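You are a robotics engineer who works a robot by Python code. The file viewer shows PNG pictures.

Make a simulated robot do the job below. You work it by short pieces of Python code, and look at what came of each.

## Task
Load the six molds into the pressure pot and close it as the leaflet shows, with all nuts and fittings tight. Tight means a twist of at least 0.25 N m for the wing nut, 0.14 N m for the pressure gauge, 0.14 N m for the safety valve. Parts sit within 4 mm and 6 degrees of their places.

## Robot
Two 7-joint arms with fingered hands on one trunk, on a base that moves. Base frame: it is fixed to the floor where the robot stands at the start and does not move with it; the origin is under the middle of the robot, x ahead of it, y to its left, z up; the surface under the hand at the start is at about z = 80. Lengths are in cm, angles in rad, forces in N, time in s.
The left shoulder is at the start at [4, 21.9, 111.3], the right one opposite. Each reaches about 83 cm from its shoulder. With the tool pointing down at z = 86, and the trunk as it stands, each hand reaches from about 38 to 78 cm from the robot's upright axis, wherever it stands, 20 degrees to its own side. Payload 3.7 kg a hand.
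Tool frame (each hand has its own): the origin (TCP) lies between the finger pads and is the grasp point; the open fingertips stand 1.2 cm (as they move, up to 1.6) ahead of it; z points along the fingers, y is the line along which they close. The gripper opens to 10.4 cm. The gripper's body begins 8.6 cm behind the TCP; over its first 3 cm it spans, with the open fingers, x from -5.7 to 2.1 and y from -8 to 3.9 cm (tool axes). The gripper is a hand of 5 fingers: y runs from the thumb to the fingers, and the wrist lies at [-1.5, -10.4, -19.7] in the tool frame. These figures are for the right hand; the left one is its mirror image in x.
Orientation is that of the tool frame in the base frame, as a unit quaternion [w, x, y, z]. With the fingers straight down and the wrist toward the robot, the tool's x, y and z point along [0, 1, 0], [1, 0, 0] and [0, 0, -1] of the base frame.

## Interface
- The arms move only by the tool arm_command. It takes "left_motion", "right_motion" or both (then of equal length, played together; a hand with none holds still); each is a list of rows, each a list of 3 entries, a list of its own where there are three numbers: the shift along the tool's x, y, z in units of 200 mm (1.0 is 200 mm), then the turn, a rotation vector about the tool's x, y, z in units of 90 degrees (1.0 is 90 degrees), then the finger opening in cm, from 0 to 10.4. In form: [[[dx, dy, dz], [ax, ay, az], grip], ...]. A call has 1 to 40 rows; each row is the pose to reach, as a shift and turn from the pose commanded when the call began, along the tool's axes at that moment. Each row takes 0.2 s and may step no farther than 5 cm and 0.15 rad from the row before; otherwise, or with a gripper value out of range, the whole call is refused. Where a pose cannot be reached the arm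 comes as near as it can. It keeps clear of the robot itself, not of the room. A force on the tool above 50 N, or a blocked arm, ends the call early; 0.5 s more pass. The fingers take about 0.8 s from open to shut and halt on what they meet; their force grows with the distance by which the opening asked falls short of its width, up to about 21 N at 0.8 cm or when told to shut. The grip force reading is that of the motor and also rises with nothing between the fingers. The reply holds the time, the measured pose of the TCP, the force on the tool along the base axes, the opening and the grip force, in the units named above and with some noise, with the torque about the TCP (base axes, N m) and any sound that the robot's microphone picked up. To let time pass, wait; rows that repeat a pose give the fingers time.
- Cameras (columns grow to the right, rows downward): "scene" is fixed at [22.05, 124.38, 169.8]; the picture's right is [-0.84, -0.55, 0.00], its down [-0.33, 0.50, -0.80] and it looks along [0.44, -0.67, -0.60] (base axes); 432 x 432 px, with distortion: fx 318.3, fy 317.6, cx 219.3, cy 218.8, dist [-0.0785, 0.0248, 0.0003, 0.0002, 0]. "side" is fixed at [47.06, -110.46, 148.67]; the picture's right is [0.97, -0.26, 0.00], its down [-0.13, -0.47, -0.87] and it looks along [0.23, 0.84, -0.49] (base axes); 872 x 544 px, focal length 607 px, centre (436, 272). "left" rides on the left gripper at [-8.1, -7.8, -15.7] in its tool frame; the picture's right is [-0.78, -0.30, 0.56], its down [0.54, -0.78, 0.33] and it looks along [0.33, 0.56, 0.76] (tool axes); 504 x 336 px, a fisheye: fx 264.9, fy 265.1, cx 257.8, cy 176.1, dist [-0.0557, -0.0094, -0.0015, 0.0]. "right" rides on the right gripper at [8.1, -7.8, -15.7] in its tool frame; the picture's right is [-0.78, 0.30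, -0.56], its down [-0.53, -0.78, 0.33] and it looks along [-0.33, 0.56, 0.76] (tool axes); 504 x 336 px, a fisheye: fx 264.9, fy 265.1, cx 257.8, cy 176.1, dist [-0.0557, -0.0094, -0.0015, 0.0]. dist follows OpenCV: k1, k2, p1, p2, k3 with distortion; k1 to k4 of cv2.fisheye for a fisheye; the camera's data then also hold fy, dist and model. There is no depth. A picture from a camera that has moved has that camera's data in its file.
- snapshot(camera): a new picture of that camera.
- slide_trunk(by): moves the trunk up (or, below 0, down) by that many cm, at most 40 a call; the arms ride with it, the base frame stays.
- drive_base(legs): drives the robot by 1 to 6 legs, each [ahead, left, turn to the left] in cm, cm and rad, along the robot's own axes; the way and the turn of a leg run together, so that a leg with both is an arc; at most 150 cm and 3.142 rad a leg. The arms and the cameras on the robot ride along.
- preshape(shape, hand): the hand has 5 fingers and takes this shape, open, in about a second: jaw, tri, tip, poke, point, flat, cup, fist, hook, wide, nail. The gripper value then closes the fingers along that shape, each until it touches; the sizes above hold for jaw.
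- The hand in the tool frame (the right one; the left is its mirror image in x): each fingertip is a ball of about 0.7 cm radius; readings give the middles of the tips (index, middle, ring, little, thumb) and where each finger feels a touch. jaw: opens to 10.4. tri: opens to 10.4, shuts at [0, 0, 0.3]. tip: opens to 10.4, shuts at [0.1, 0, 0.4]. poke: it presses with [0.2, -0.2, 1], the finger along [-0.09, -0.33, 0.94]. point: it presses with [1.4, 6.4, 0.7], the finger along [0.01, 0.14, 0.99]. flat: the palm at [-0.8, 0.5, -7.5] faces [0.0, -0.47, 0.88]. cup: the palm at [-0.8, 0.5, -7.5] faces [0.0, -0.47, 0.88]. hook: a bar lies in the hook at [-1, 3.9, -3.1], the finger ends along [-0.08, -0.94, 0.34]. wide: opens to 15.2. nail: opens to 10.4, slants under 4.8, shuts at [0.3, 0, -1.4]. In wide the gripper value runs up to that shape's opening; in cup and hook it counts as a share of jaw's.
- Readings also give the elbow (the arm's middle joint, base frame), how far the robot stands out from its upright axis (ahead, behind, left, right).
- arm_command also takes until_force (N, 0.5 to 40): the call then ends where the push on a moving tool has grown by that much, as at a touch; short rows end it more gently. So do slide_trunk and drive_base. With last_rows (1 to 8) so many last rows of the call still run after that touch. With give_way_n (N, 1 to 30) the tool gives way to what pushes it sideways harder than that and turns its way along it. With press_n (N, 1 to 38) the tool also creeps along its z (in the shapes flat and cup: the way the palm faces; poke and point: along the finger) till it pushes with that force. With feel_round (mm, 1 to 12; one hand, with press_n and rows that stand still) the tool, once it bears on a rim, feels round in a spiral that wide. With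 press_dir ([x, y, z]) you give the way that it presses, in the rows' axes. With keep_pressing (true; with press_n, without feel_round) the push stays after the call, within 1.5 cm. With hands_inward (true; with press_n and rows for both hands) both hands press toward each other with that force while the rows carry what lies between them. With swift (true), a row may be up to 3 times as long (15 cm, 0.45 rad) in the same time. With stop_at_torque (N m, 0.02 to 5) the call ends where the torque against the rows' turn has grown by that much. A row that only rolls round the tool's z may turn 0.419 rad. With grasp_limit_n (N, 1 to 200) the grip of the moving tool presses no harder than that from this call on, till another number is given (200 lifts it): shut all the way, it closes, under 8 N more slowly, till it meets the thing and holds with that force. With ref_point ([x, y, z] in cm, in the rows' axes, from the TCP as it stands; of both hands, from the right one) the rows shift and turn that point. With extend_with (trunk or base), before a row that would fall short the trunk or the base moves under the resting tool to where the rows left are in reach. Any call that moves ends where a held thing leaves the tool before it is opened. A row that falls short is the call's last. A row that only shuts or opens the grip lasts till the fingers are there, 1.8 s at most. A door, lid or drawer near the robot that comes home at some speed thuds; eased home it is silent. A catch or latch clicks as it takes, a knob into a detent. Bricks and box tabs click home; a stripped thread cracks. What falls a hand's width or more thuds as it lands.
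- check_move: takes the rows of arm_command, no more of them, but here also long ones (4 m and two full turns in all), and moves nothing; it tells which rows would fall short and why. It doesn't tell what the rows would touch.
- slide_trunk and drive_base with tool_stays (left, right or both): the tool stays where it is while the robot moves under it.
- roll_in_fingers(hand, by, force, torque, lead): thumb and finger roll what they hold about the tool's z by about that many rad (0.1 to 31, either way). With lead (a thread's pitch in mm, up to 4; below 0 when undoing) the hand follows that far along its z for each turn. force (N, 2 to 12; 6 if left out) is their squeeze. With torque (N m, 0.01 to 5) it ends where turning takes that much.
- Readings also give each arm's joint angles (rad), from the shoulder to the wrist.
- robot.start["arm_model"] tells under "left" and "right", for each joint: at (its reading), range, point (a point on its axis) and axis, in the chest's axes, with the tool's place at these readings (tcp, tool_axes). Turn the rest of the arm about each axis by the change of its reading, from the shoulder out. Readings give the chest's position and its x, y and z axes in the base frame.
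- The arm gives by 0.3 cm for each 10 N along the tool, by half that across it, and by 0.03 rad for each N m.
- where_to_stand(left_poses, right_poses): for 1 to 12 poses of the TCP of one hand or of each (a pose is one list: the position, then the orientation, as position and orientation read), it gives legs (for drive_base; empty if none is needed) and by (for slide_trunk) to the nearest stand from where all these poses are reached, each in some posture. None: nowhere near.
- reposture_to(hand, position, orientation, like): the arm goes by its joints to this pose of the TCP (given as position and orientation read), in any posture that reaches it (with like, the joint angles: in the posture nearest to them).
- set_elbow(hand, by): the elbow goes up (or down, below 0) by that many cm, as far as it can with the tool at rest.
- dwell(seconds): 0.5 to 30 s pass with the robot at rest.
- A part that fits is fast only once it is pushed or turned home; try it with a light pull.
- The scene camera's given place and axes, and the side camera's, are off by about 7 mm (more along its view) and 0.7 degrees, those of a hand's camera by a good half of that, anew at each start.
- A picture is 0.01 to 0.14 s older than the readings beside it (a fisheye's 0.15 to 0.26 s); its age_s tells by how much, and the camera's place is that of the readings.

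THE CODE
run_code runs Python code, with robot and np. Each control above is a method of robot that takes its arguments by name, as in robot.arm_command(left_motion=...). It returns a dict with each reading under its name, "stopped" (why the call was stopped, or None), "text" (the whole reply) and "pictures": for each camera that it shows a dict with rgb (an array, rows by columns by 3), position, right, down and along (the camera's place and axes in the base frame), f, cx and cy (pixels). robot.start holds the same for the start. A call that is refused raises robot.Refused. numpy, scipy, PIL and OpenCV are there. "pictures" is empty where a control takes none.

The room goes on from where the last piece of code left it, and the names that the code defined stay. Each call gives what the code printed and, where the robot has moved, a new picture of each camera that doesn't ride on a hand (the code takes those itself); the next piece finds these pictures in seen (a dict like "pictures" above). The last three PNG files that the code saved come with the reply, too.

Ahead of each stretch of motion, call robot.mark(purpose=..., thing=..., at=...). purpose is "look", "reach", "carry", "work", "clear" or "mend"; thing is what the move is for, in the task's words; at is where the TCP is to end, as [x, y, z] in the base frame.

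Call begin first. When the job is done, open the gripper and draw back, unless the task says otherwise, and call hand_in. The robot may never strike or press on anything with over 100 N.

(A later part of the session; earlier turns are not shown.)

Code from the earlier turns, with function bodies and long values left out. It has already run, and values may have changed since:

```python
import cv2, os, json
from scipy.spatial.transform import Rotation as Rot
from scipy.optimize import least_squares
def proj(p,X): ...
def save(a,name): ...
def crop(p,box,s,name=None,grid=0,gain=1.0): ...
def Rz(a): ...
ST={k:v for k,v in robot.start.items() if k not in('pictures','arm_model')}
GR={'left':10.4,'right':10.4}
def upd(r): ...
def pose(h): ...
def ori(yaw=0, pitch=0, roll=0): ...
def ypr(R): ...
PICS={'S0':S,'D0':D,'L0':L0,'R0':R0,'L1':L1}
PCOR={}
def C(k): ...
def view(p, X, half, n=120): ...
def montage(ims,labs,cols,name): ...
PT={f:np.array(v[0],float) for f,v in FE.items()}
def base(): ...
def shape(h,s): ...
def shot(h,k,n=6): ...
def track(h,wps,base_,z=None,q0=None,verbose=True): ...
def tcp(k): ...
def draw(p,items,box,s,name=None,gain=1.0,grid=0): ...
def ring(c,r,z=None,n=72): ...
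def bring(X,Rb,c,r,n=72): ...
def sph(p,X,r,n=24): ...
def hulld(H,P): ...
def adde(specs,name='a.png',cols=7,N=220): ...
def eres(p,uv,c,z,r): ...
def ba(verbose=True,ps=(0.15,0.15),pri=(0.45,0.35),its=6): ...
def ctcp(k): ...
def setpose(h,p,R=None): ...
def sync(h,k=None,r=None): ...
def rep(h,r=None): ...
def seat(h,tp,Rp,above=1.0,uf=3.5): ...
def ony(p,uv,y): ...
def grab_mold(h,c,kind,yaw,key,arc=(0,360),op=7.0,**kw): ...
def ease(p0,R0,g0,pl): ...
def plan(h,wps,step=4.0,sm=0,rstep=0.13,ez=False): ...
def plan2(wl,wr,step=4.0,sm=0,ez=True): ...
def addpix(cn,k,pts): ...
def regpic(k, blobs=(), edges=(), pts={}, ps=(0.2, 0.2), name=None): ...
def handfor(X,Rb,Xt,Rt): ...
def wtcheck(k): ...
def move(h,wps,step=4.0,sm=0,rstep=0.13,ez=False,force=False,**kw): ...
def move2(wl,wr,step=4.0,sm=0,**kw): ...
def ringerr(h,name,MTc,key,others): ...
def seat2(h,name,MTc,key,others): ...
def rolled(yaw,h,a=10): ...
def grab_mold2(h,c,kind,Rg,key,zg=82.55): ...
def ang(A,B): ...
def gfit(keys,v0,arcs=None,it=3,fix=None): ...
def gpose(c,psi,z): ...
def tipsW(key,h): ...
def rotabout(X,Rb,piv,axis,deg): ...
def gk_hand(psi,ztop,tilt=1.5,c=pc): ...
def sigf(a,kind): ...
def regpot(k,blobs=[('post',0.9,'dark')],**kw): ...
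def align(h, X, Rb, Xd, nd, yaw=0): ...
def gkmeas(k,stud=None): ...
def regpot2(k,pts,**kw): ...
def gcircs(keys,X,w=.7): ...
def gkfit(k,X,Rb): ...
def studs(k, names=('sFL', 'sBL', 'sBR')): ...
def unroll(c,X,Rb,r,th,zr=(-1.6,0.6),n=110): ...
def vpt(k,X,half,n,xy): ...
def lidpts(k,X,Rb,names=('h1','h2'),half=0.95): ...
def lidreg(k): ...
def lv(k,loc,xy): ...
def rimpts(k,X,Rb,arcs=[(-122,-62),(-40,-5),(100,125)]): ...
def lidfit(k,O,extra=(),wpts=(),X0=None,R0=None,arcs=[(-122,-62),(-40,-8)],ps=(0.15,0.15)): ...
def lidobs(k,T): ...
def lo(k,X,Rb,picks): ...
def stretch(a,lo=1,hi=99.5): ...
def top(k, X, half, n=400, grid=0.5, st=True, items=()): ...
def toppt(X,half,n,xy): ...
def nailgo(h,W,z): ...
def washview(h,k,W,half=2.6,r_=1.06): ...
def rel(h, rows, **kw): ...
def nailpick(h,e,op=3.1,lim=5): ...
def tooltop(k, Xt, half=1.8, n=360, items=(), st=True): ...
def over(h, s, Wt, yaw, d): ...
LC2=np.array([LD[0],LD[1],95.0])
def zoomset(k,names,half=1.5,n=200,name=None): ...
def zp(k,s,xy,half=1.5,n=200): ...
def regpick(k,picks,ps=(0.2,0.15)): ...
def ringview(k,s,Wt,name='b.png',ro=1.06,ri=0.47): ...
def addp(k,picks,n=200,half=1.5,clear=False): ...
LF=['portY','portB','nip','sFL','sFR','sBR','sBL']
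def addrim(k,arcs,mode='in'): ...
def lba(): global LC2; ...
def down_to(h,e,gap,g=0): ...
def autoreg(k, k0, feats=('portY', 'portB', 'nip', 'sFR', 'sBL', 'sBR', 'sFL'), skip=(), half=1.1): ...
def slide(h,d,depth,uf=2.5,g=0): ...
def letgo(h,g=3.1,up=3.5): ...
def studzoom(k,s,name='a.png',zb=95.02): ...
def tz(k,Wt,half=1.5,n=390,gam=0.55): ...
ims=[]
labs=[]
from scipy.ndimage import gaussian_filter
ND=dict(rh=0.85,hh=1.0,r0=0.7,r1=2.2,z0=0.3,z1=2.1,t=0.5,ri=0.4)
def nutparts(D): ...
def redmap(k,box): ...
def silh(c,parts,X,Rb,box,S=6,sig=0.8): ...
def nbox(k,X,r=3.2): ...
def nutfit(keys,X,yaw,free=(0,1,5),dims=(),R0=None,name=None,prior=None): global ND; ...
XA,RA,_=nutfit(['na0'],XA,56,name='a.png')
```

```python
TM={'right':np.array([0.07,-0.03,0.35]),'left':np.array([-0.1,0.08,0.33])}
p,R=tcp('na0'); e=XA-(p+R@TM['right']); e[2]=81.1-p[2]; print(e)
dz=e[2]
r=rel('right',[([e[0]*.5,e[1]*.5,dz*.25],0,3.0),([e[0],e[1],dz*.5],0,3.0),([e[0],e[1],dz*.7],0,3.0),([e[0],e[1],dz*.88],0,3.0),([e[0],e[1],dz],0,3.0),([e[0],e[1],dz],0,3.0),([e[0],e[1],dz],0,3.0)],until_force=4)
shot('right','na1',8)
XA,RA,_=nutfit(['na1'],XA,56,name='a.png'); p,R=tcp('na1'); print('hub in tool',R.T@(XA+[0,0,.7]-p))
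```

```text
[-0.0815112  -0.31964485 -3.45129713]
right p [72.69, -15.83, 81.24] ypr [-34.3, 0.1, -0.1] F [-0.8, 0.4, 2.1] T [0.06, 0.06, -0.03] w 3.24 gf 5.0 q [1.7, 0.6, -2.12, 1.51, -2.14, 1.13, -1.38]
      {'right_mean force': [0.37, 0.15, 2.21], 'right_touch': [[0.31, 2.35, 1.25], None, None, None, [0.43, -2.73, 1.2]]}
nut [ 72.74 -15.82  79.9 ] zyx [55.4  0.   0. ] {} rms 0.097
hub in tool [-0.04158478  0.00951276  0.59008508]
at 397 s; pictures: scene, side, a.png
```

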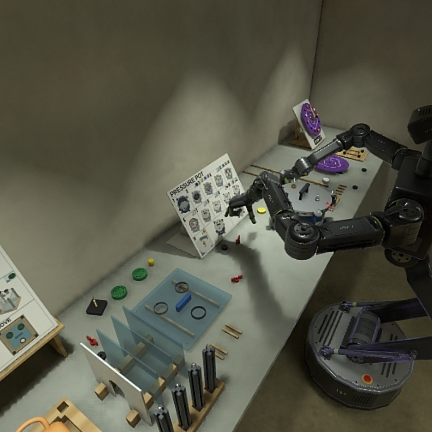

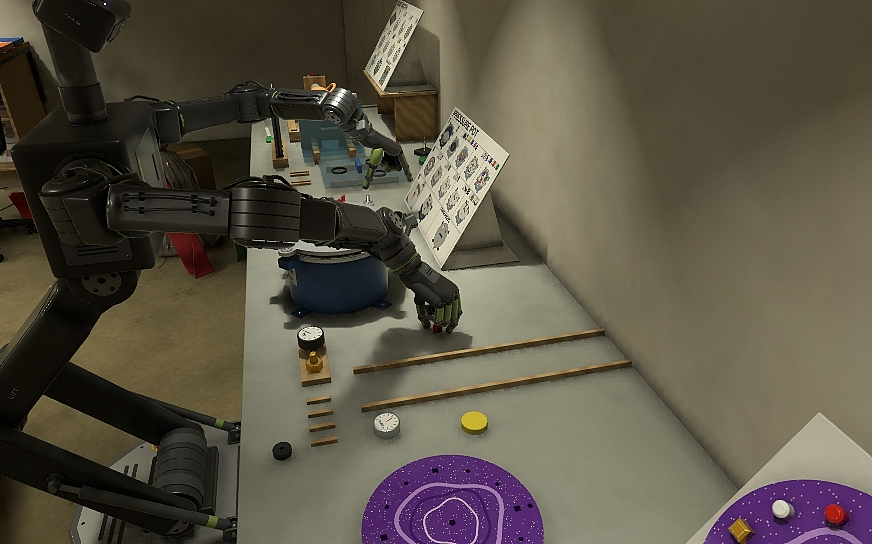

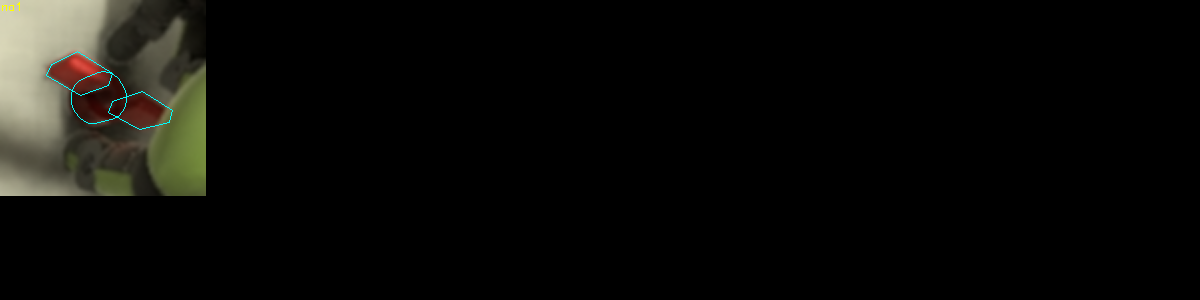

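```python
p,R=pose('right'); d=R@np.array([-0.1,0.0,0])
r=rel('right',[([d[0],d[1],0.05],0,2.4),([d[0],d[1],0.05],0,0.6)],grasp_limit_n=10)
robot.mark(purpose='carry',thing='wing nut',at=[64.7,-4.8,97.8])
r=rel('right',[([0,0,z],0,0.6) for z in (0.6,1.5,2.5,3.0,3.1,3.1)])
shot('right','na2',8); shot('side','na2s',8); p,R=tcp('na2'); print(ST['right_fingertips'])
NT0=np.array([0.05,0,1.25]); Rn0=R@np.diag([1,-1,-1.])
Xn,Rn,_=nutfit(['na2'],p+R@NT0,0,free=(0,1,3,4,5),R0=Rn0,name='a.png',prior=(1,1,1,1,1,1)); print(R.T@(Xn-p),np.round(R.T@Rn,2))
crop(PICS['na2'],(200,150,330,280),7,'b.png',gain=1.8); crop(PICS['na2s'],(410,290,470,340),14,'c.png',gain=1.5)
```

```text
right p [72.69, -15.85, 81.16] ypr [-34.4, 0.0, -0.1] F [0.6, -0.1, 2.4] T [-0.01, -0.03, 0.03] w 2.29 gf 4.5 q [1.7, 0.6, -2.12, 1.52, -2.14, 1.13, -1.37]
      {'right_touch': [[0.26, 0.88, 0.26], None, None, None, [0.32, -1.37, 0.51]]}
right p [72.52, -15.89, 84.35] ypr [-34.4, 0.0, -0.0] F [0.6, -1.4, -0.6] T [-0.02, -0.01, 0.01] w 2.08 gf 4.5 q [1.76, 0.62, -2.1, 1.55, -2.1, 1.18, -1.42]
      {'right_touch': [[0.17, 1.0, 0.34], None, None, None, [0.28, -0.89, 0.26]]}
[[0.08, 1.39, 0.28], [-0.87, -0.35, -5.62], [-2.48, -0.57, -6.34], [-3.57, -0.6, -6.94], [-0.01, -1.56, 0.21]]
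nut [ 72.88 -15.64  83.09] zyx [56.7 -7.3  0.4] {} rms 0.111
[0.29533062 0.1223521  1.24970627] [[ 0.99 -0.02 -0.13]
 [-0.02 -1.    0.01]
 [-0.13 -0.01 -0.99]]
at 399 s; pictures: scene, side, a.png, b.png, c.png
```

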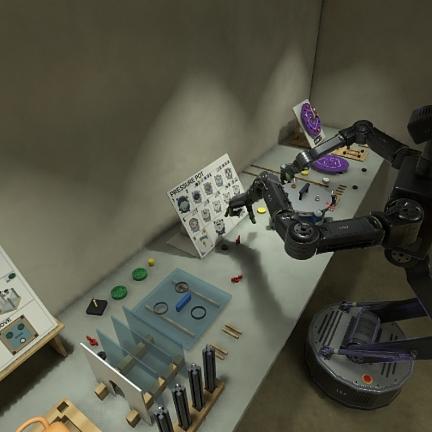

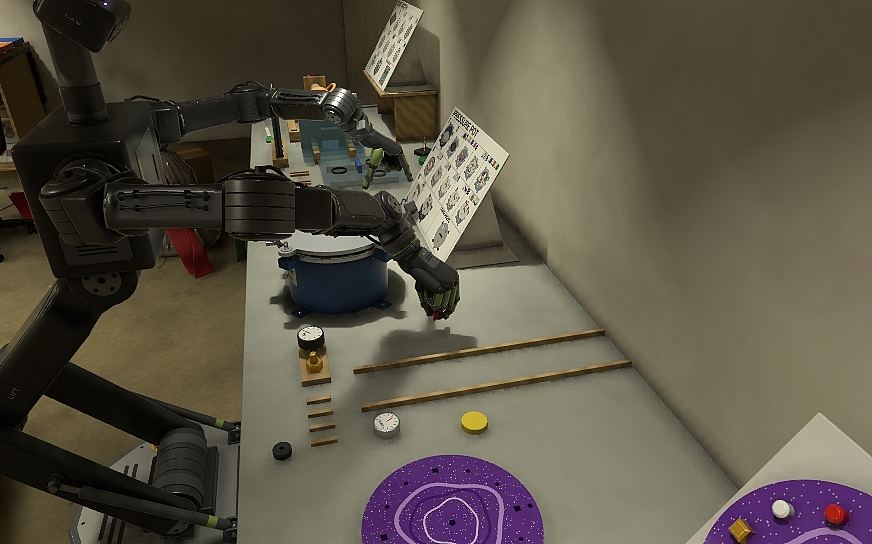

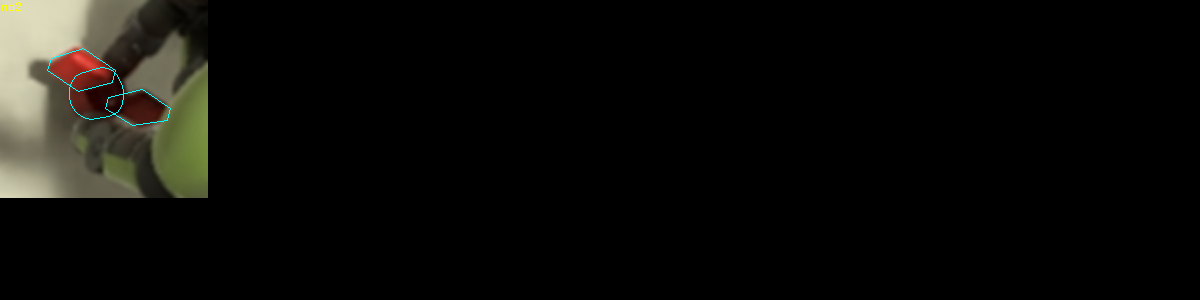

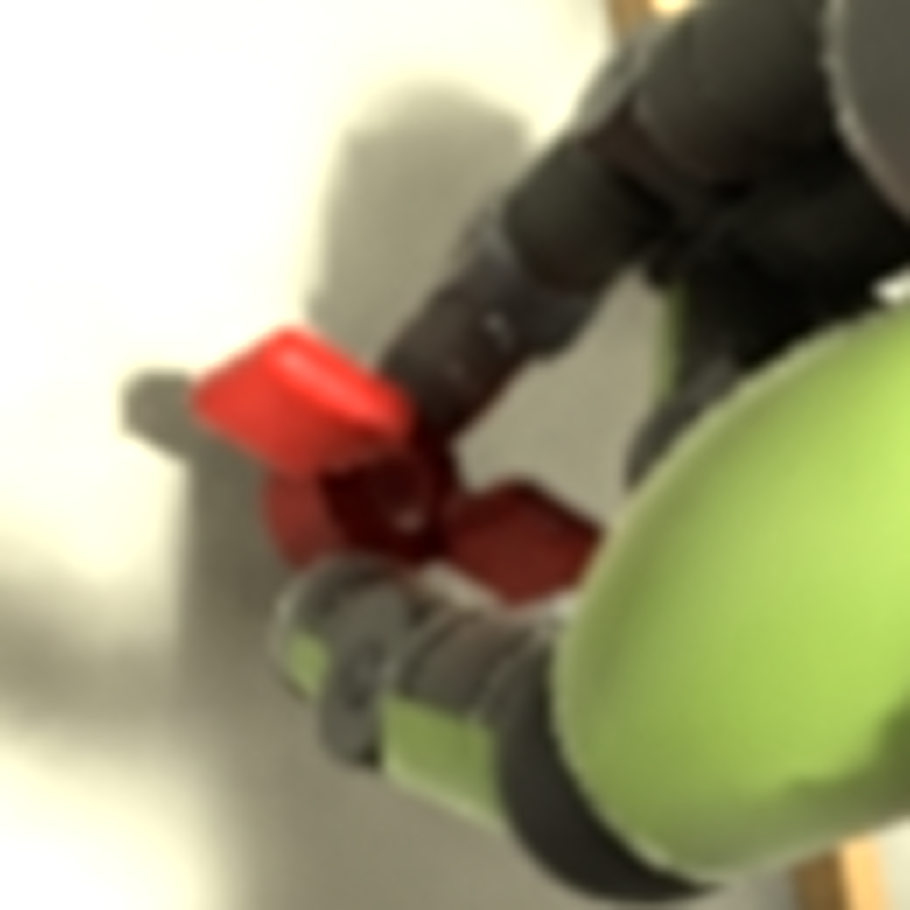

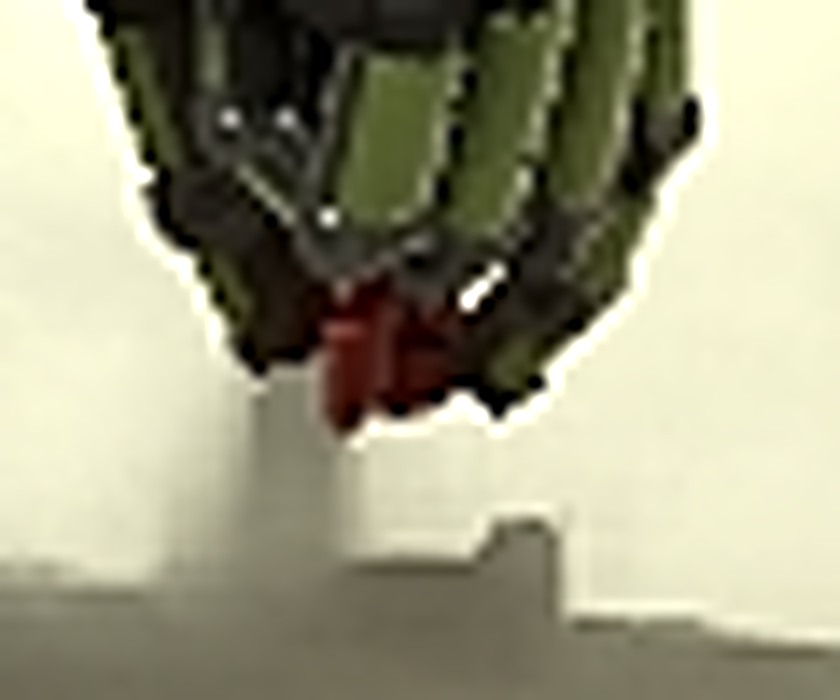

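```python
def nutdraw(k,X,Rb,box,S=7,gain=1.8,extra=()):
    a=crop(PICS[k],tuple(box),S,None,gain=gain); c=C(k); b=np.array(box)
    for P in nutparts(ND): cv2.polylines(a,[cv2.convexHull(np.round((proj(c,X+P@Rb.T)-b[:2]+0.5)*S-0.5).astype(np.int32))],True,(0,255,255),1)
    for P,col in [(bring(X,Rb,[0,0,ND['hh']],0.42,16),(255,255,0))]+list(extra):
        for q in (proj(c,np.array(P,float).reshape(-1,3))-b[:2]+0.5)*S-0.5: cv2.circle(a,tuple(np.round(q).astype(int).tolist()),1,col,-1)
    return a
p1,R1=tcp('na1'); p2,R2_=tcp('na2')
box=(215,180,300,250)
save(np.concatenate([np.concatenate([nutdraw('na1',XA,RA,box),nutdraw('na2',p2+R2_@(R1.T@(XA-p1)),R2_@R1.T@RA,box)],1),np.concatenate([crop(PICS['na1'],box,7,None,gain=1.8),nutdraw('na2',Xn,Rn,box)],1)],0),'a.png')
```

```text
at 399 s; pictures: a.png
```

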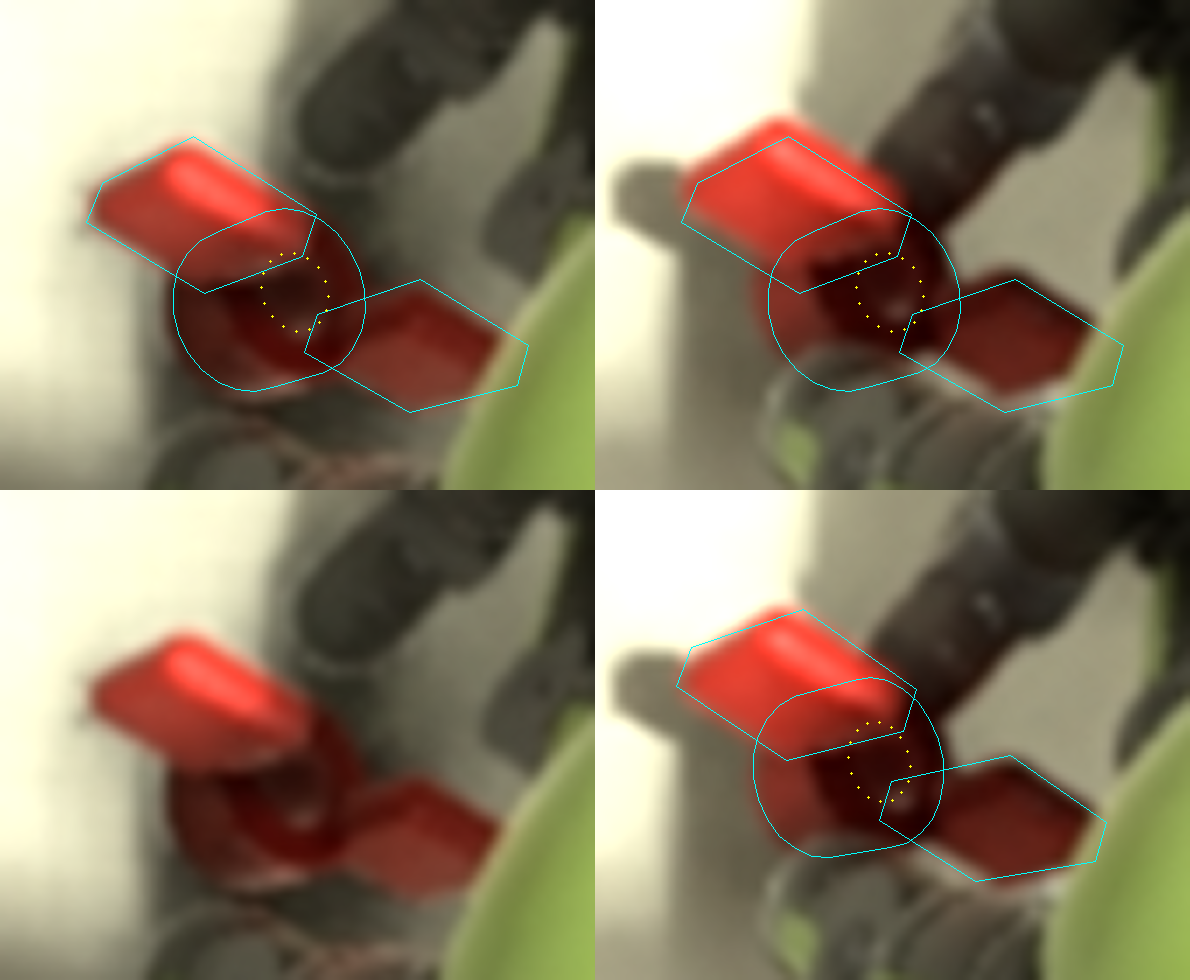

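```python
NT=np.array([0.12,0.12,1.25]); S_=PT['sBR']
p,R=pose('right')
track('right',[(p,R),([72.5,-15.9,100],ori(-25))]+[([S_[0],S_[1],98],ori(y)) for y in (10,35,50,65,35,0,-45,-90,-120,-140)],base())
print(ST["right joints allow a turn about the tool's z of"])
```

```text
r [72.5, -15.9, 84.3] [-34.0, 0.0, -0.0] err 0.0 [1.76, 0.62, -2.1, 1.52, -2.09, 1.16, -1.43] el [43.0, -30.0, 115.0]
   r [72.5, -15.9, 100.0] [-25.0, -0.0, 0.0] err 0.0 [2.02, 0.7, -1.98, 1.55, -1.85, 1.28, -1.82] el [40.0, -32.0, 122.0]
   r [64.7, -4.8, 98.0] [10.0, -0.0, 0.0] err 0.0 [2.01, 0.75, -1.92, 1.9, -1.85, 1.07, -2.05] el [39.0, -33.0, 121.0]
   r [64.7, -4.8, 98.0] [35.0, -0.0, 0.0] err 0.0 [1.93, 0.83, -1.84, 1.81, -1.59, 0.91, -2.71] el [38.0, -35.0, 119.0]
   r [64.7, -4.8, 98.0] [50.0, -0.0, 0.0] err 2.3 [1.73, 0.85, -1.58, 1.8, -1.57, 1.01, -2.97] el [39.0, -35.0, 115.0]
   r [64.7, -4.8, 98.0] [65.0, -0.0, 0.0] err 8.1 [1.9, 0.82, -1.82, 1.92, -1.57, 0.85, -2.97] el [39.0, -35.0, 118.0]
   r [64.7, -4.8, 98.0] [35.0, -0.0, 0.0] err 0.0 [1.75, 0.85, -1.6, 1.81, -1.68, 1.04, -2.72] el [39.0, -35.0, 115.0]
   r [64.7, -4.8, 98.0] [-0.0, -0.0, 0.0] err 0.0 [1.8, 0.74, -1.65, 1.91, -1.99, 1.34, -1.91] el [41.0, -32.0, 117.0]
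   r [64.7, -4.8, 98.0] [-45.0, -0.0, 0.0] err 0.0 [1.82, 0.48, -1.68, 1.74, -1.94, 1.81, -1.18] el [45.0, -26.0, 118.0]
   r [64.7, -4.8, 98.0] [-90.0, -0.0, 0.0] err 0.0 [1.91, 0.24, -1.89, 1.34, -1.54, 1.98, -0.6] el [46.0, -18.0, 121.0]
   r [64.7, -4.8, 98.0] [-120.0, -0.0, 0.0] err 0.0 [1.97, 0.08, -2.16, 1.02, -1.12, 1.98, -0.32] el [46.0, -14.0, 123.0]
   r [64.7, -4.8, 98.0] [-140.0, -0.0, 0.0] err 0.0 [1.99, -0.02, -2.42, 0.82, -0.76, 1.98, -0.17] el [46.0, -11.0, 123.0]
[1.571, -0.873]
at 399 s; pictures: none, as the robot has not moved
```

```python
def nover(s,Nt,yaw,d):
    R=ori(yaw); return PT[s]+[0,0,d]-R@Nt,R
t,Rh=nover('sBR',NT,25,2.5)
r=move('right',[([72.8,-16.3,92],ori(-33),None),([71.5,-14.5,100],ori(-20),None),([67.5,-8,103],ori(10),None),(t,Rh,None)],step=3.5,sm=1,ez=True)
shot('right','na3',10); shot('side','na3s',8)
its=[(ring(LC2,12.05,n=100),(0,255,255))]+[(PT[s],(0,255,0)) for s in LF]
draw(C('na3'),its,np.array((0,0,340,300)),3,'b.png')
p,R=tcp('na3'); NR=np.diag([1,-1,-1.])
a=nutdraw('na3',p+R@NT,R@NR,(200,180,300,260),6)
save(np.concatenate([zoomset('na3',LF,n=180),np.pad(a,((0,0),(0,660),(0,0)))],0),'a.png')
```

```text
right p [64.56, -5.11, 100.38] ypr [25.1, -0.2, 0.1] F [-0.8, -0.1, -0.7] T [-0.02, -0.01, 0.0] w 1.95 gf 4.4 q [2.04, 0.8, -1.87, 1.86, -1.64, 0.99, -2.46]
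      {'right_touch': [[0.32, 0.88, 0.33], None, None, None, [0.25, -0.93, 0.23]]}
at 403 s; pictures: scene, side, b.png, a.png
```

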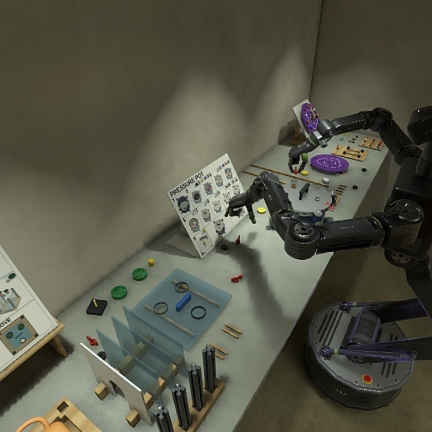

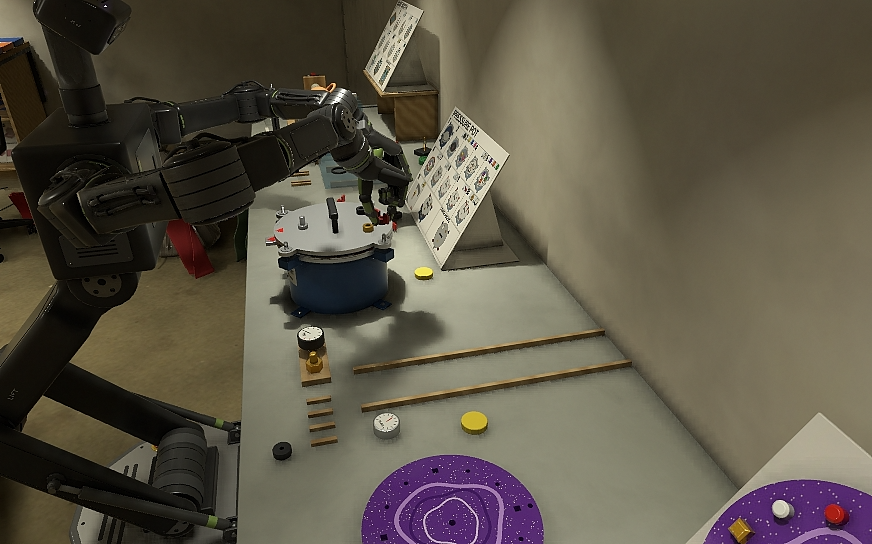

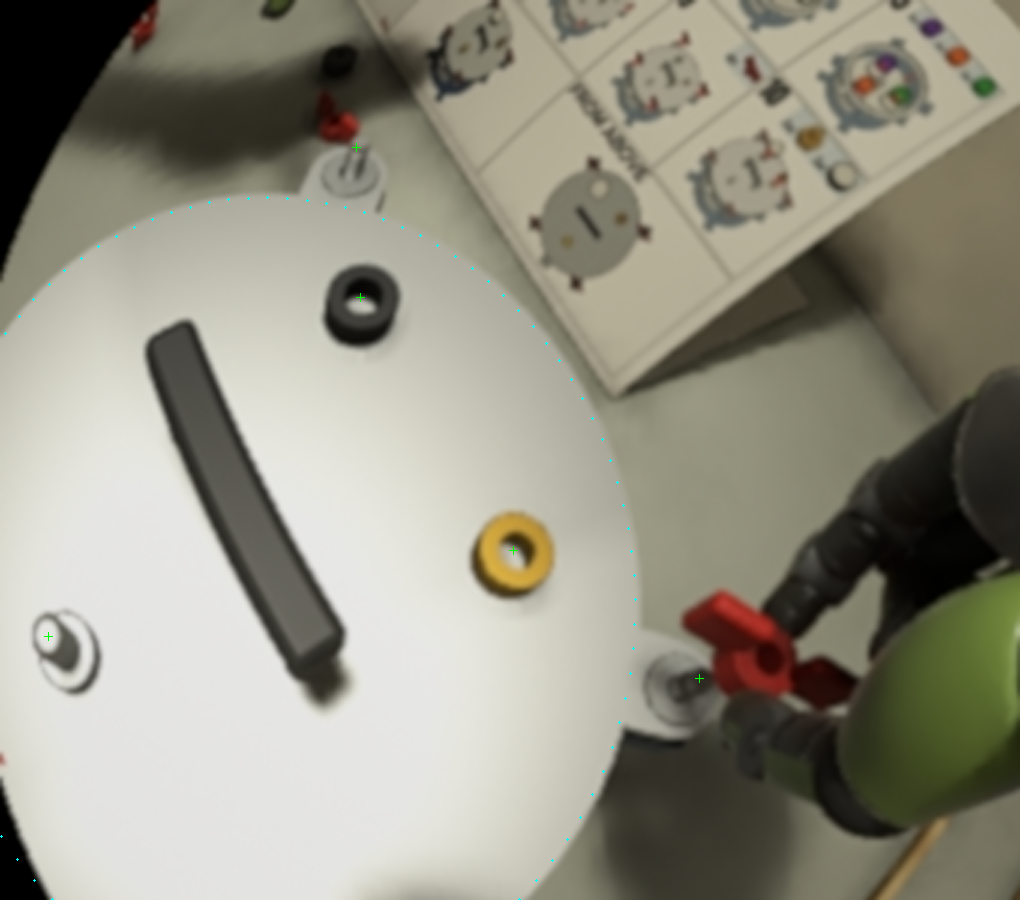

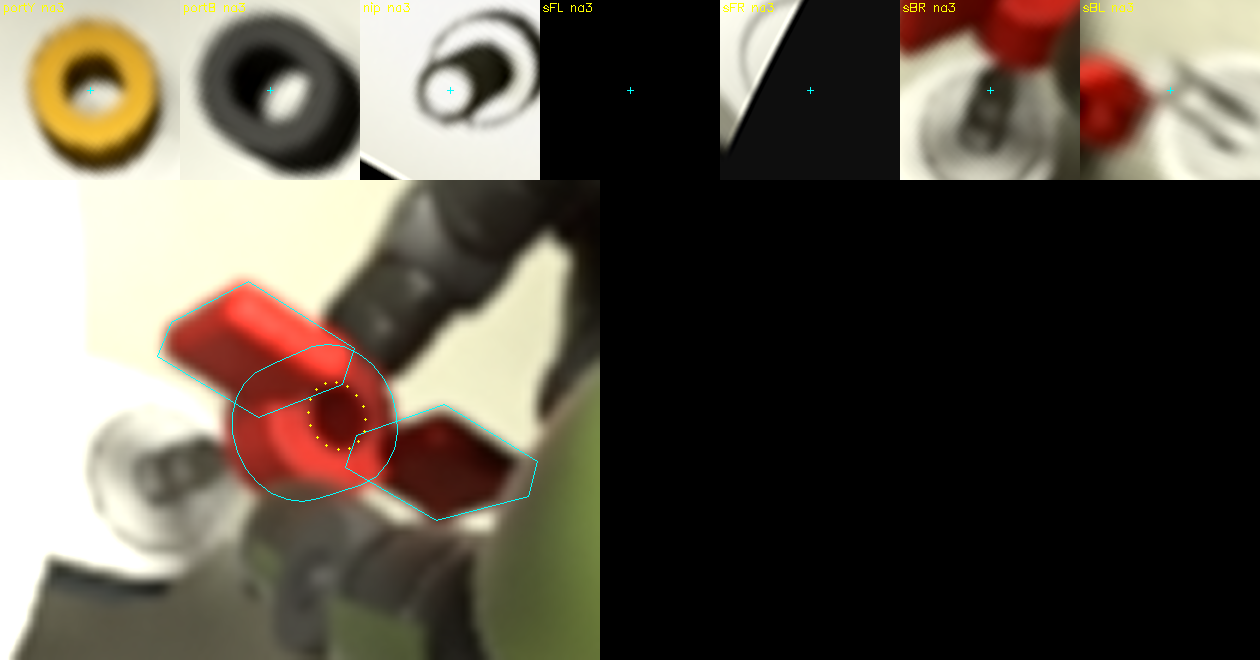

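```python
ND.update(rh=0.96)
addp('na3',{'portY':(92,82),'portB':(90,81),'nip':(87,93),'sBR':(94,83)},n=180); addrim('na3',[(-30,35),(62,110)],'in'); lba()
pt,Rt=ctcp('na3'); B=pt+Rt@NT; e=PT['sBR']-B; print(e,PCOR['na3'])
studzoom('na3','sBR','a.png',zb=95.24)
cs=C('na3s'); save(nutdraw('na3s',B,Rt@NR,(360,200,410,255),16,1.3,extra=[(ring(PT['sBR'],0.38,n=12),(0,255,0)),(ring(np.r_[PT['sBR'][:2],95.24],1.06,n=16),(0,255,0))]),'b.png')
```

```text
na3 20 [0.22 0.14 0.  ]
{'portY': [62.61, 1.0, 96.27], 'portB': [62.79, 9.94, 96.22], 'nip': [50.04, 5.69, 97.5], 'sFL': [46.52, 14.55, 96.75], 'sFR': [46.22, -3.25, 96.74], 'sBR': [64.67, -4.81, 96.74], 'sBL': [65.03, 15.61, 96.74]} [56.19  5.6  95.04]
[]
[ 0.029562    0.06887008 -2.2019677 ] [-0.13792604  0.01963135  0.13424942 -0.00380732  0.05272957  0.0547427 ]
at 403 s; pictures: a.png, b.png
```

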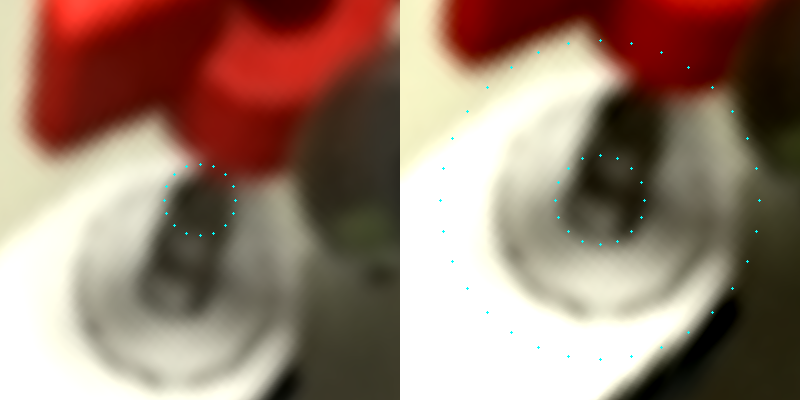

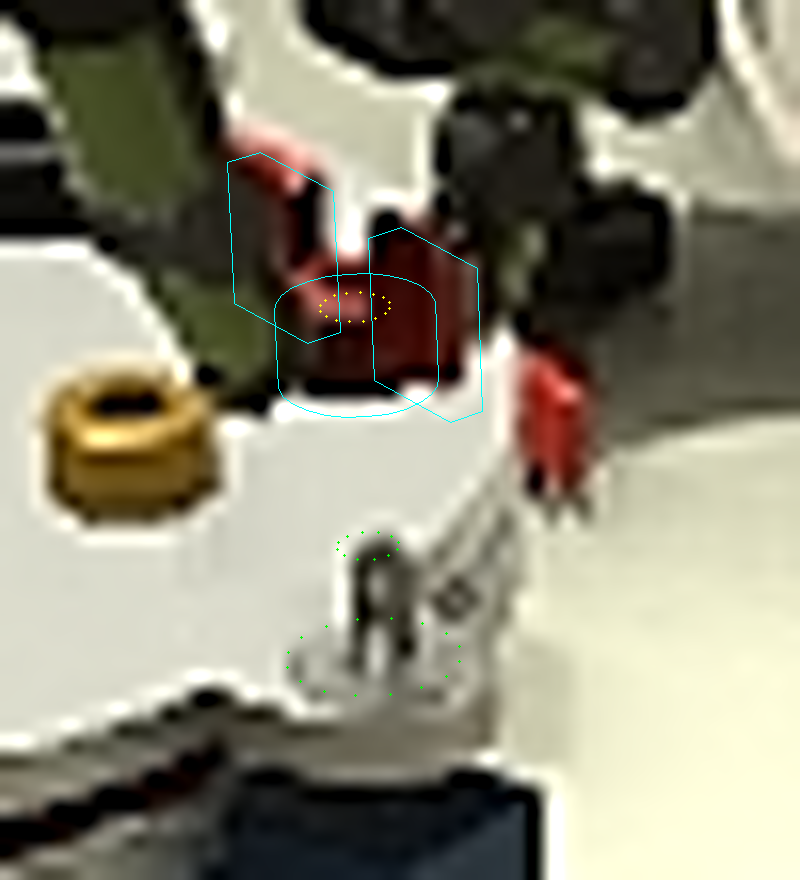

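```python
r=down_to('right',np.array([0.22,-0.01,-2.45]),0.4,g=0.6)
shot('right','na4',10); shot('side','na4s',12); autoreg('na4','na3',skip=('sBR',))
pt,Rt=ctcp('na4'); B=pt+Rt@NT; e=PT['sBR']-B; print(e)
T_=pt+np.array(ST['right_fingertips'])@Rt.T; cs=C('na4s')
ex=[(ring(PT['sBR'],0.38,n=12),(0,255,0)),(ring(np.r_[PT['sBR'][:2],95.24],1.06,n=16),(0,255,0))]
save(np.concatenate([nutdraw('na4s',B,Rt@NR,(365,210,405,255),15,1.3,extra=ex+[(sph(cs,T_[i],0.75,14),(255,0,255)) for i in (0,4)]),crop(PICS['na4s'],(365,210,405,255),15,None,gain=1.5)],1),'b.png')
save(nutdraw('na4',B,Rt@NR,(200,180,300,260),8,1.3,extra=ex),'a.png')
```

```text
right p [64.97, -5.08, 98.37] ypr [25.0, -0.2, 0.1] F [0.1, 1.1, -0.1] T [0.03, -0.01, -0.03] w 1.95 gf 4.2 q [2.0, 0.8, -1.89, 1.87, -1.69, 0.96, -2.44]
      {'right_mean force': [0.28, -0.12, -0.28], 'right_touch': [[0.17, 0.94, 0.3], None, None, None, [0.23, -1.0, 0.22]]}
na4 pcor [-0.05, 0.12, -0.04, 0.03, 0.0, -0.07] {'portY': 0.3, 'portB': 0.4, 'sBL': 0.8} true tcp [64.87, -5.05, 98.32]
[-0.2498592   0.07855149 -0.32349537]
at 404 s; pictures: scene, side, b.png, a.png
```

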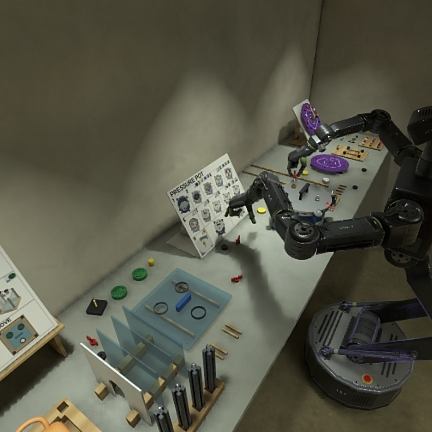

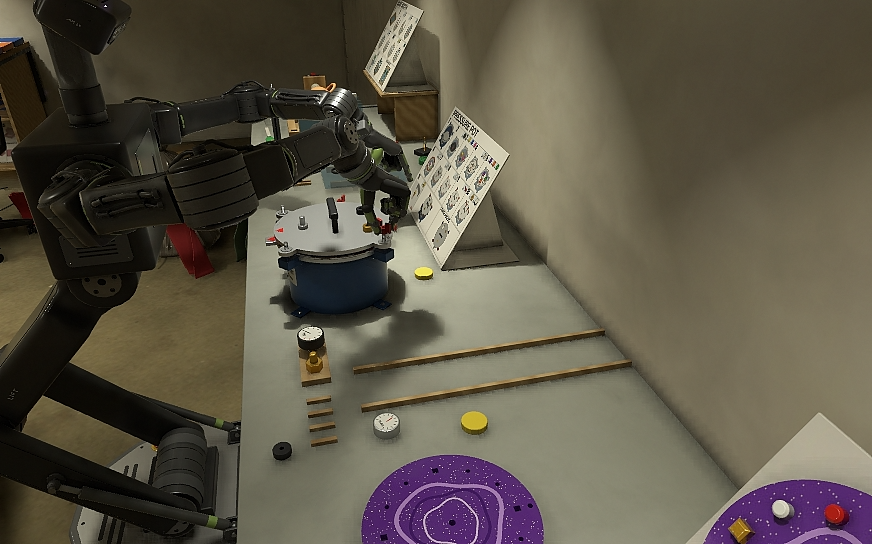

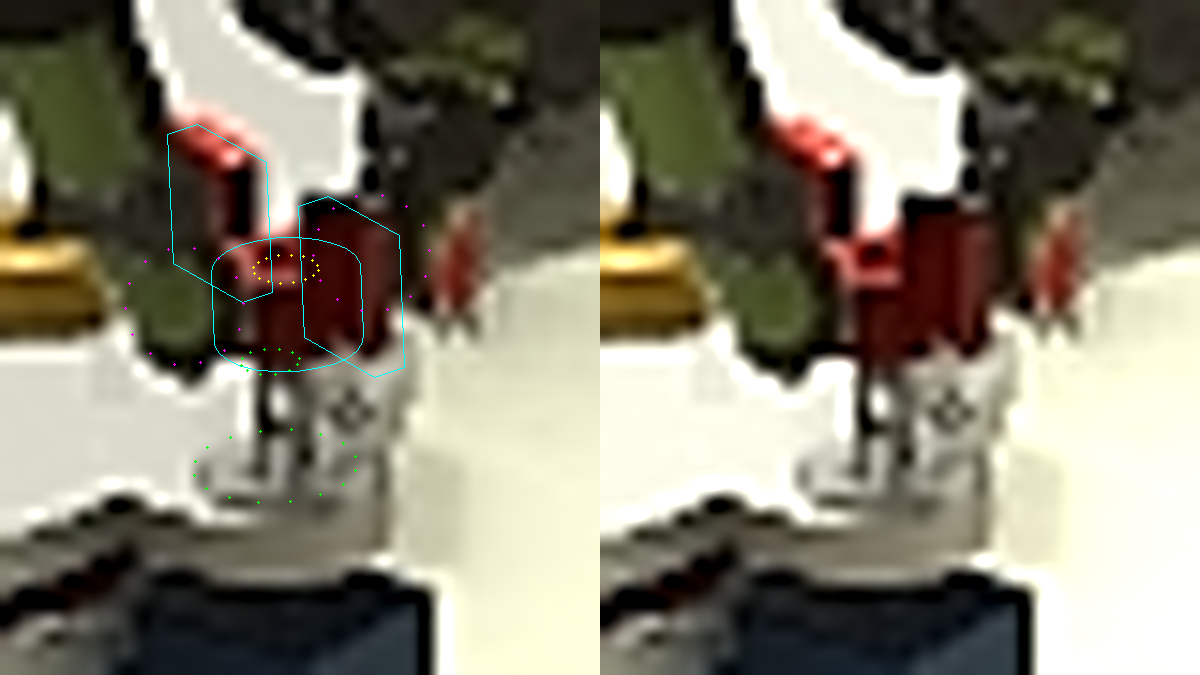

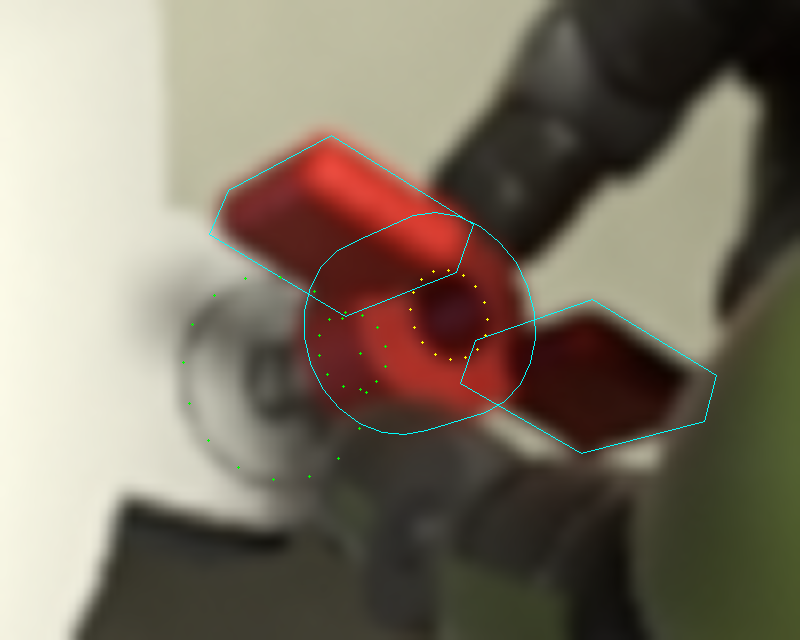

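```python
d=[-0.12,0.07]
rows=[([d[0],d[1],-z],0,0.6) for z in (0.08,0.2,0.32,0.44,0.56,0.68,0.8,0.95,1.1,1.25,1.4)]
r=rel('right',rows,until_force=2.5)
def nutlook(h,k,k0,s,sbox=None):
    shot(h,k,10); shot('side',k+'s',12); autoreg(k,k0,skip=(s,))
    pt,Rt=ctcp(k); B=pt+Rt@NT; e=PT[s]-B; print('stud minus nut base',np.round(e,2))
    ex=[(ring(PT[s],0.38,n=12),(0,255,0)),(ring(np.r_[PT[s][:2],95.24],1.06,n=16),(0,255,0))]
    u=proj(C(k+'s'),PT[s]); b=(int(u[0])-20,int(u[1])-24,int(u[0])+20,int(u[1])+21)
    save(np.concatenate([nutdraw(k+'s',B,Rt@NR,b,15,1.3,extra=ex),crop(PICS[k+'s'],b,15,None,gain=1.5)],1),'b.png')
    save(nutdraw(k,B,Rt@NR,(200,180,300,260) if h=='right' else (215,180,315,260),8,1.3,extra=ex),'a.png'); return e
e=nutlook('right','na5','na4','sBR')
```

```text
right p [64.89, -5.0, 96.93] ypr [25.0, -0.1, 0.1] F [-0.1, -2.2, 0.7] T [-0.05, -0.02, 0.02] w 1.64 gf 6.6 q [1.97, 0.8, -1.9, 1.87, -1.73, 0.94, -2.41]
     stopped in row 11 (right hand): the force on the tool changed by as much as was asked; the commanded pose now lies on the row's line, as far along as the tool g {'right_touch': [[0.2, 0.93, 0.29], None, None, None, [0.12, -0.97, 0.35]]}
na5 pcor [-0.06, -0.05, -0.07, -0.02, 0.02, 0.01] {'portY': 0.0, 'sBL': 0.1} true tcp [64.86, -4.95, 96.85]
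stud minus nut base [-0.25 -0.03  1.14]
at 407 s; pictures: scene, side, b.png, a.png
```

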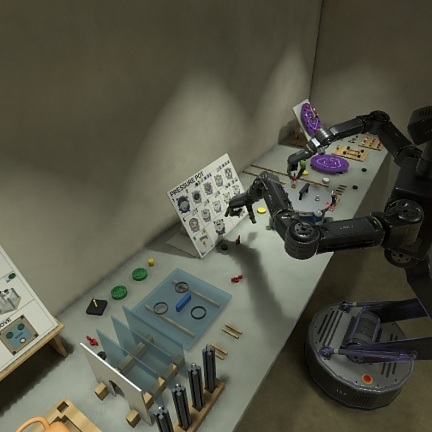

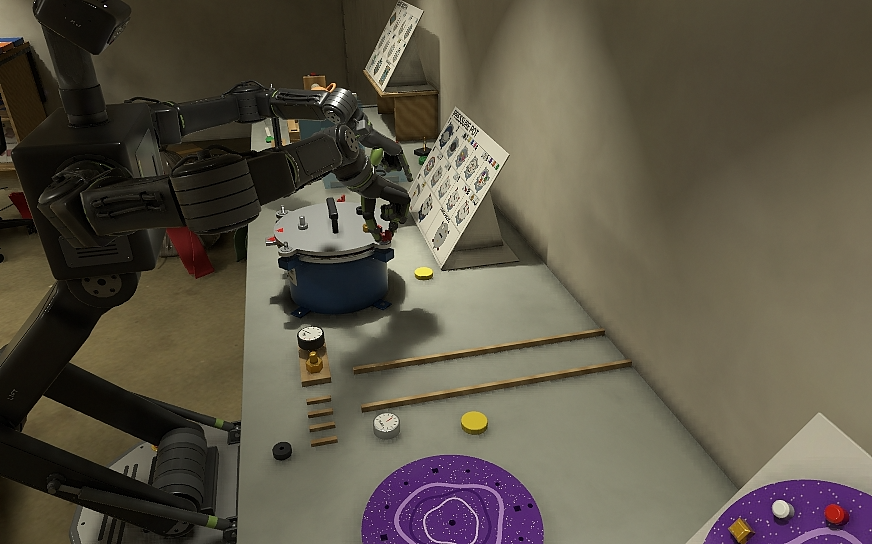

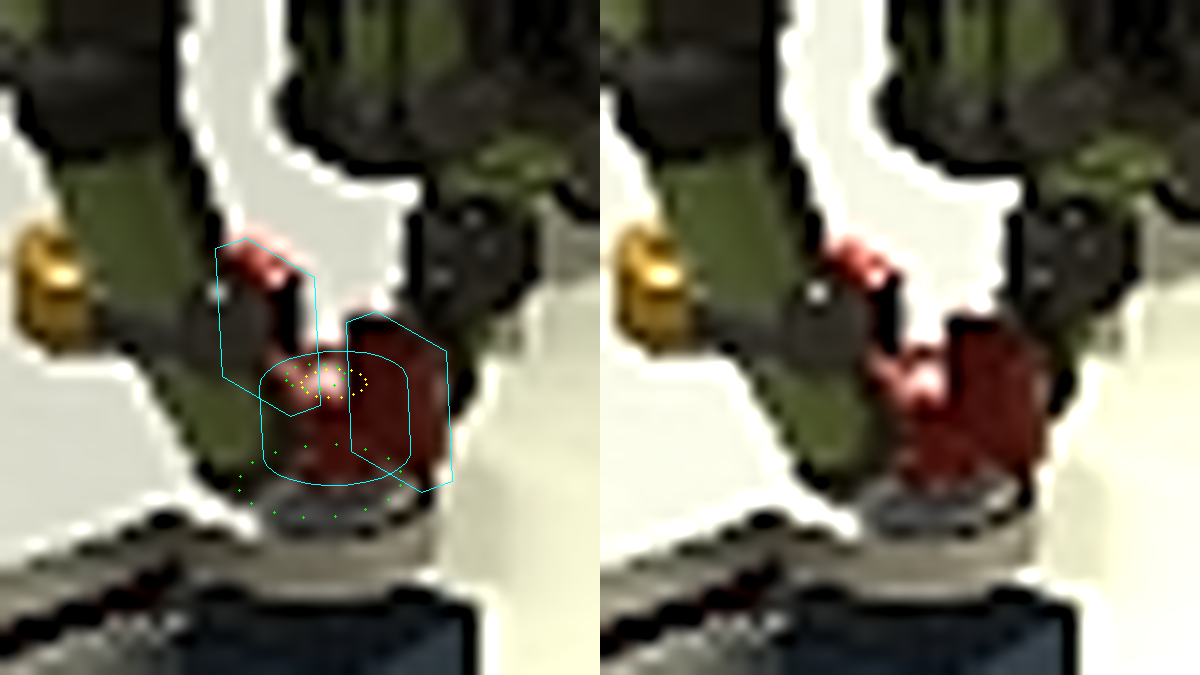

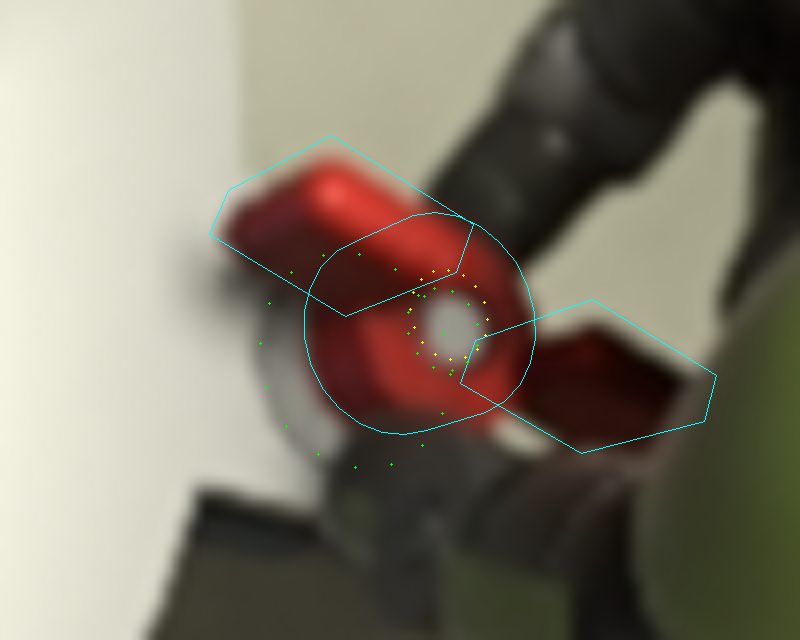

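```python
robot.mark(purpose='work',thing='wing nut',at=[64.8,-5.0,96.6])
def twist(h,deg,g,step=11.0,**kw):
    # pure roll about the tool's z; deg>0 is clockwise seen from above
    n=int(np.ceil(abs(deg)/step)); a=[deg*(i+1)/n for i in range(n)]+[deg]
    y0=ypr(pose(h)[1])[0]; z0=pose(h)[0][2]
    r=upd(robot.arm_command(**{h+'_motion':[[[0,0,0],[0,0,x/90],float(g)] for x in a]},**kw)); GR[h]=float(g); sync(h,r=r); rep(h,r)
    print('turned',round((y0-ypr(pose(h)[1])[0]+180)%360-180,1),'dz',round(pose(h)[0][2]-z0,2)); return r
r=rel('right',[([-0.05,-0.1,0],0,0.6)])
r=twist('right',145,0.6,press_n=2.5,stop_at_torque=0.12); print(r['text'][:600])
shot('right','na6',10); shot('side','na6s',12)
pt,Rt=tcp('na6'); save(nutdraw('na6',pt+Rt@NT,Rt@NR,(200,180,300,260),8,1.3),'a.png'); crop(PICS['na6s'],(355,205,415,265),14,'b.png',gain=1.5)
```

```text
right p [64.93, -5.11, 96.83] ypr [25.0, -0.2, 0.1] F [0.5, -2.0, 0.2] T [-0.03, -0.01, 0.02] w 1.73 gf 9.3 q [1.97, 0.8, -1.9, 1.87, -1.73, 0.94, -2.42]
      {'right_touch': [[0.33, 0.9, 0.33], None, None, None, [0.25, -0.99, 0.25]]}
right p [64.63, -4.92, 96.76] ypr [-119.7, 0.0, -0.3] F [-3.5, 2.2, 1.6] T [0.04, -0.02, 0.06] w 1.71 gf 10.0 q [1.91, 0.12, -2.02, 1.06, -1.23, 2.03, -0.27]
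      {'right_touch': [[0.11, 0.86, 0.29], None, None, None, [0.14, -0.78, 0.3]]}
turned 144.7 dz -0.07
clock: 411.1
left_position: [72.74, 32.04, 93.02]
left_orientation: [0.001, 0.644, 0.765, 0.002]
left_contact_force: [-0.5, 0.1, 0.4]
left_wrist_torque: [-0.01, -0.01, 0.02]
left_grip_width: 10.0
left_gripper_force: 0.0
left_shape: tip
left_fingertips: [[-0.16, 5.85, 0.21], [0.83, -0.31, -4.7], [2.56, -0.68, -5.59], [3.61, -0.79, -6.27], [-0.04, -5.96, 0.03]]
left_joint angles: [1.511, 0.796, -1.424, 1.635, 0.979, -1.335, 1.051]
left_elbow: [40.8, 52.07, 109.89]
right_position: [64.57, -4.92, 96.82]
right_orientation: [-0.001, 0.967, -0.256, -0.002]
right_contact_force: [-3.5, 2.2, 1.6]
right_
at 411 s; pictures: scene, side, a.png, b.png
```

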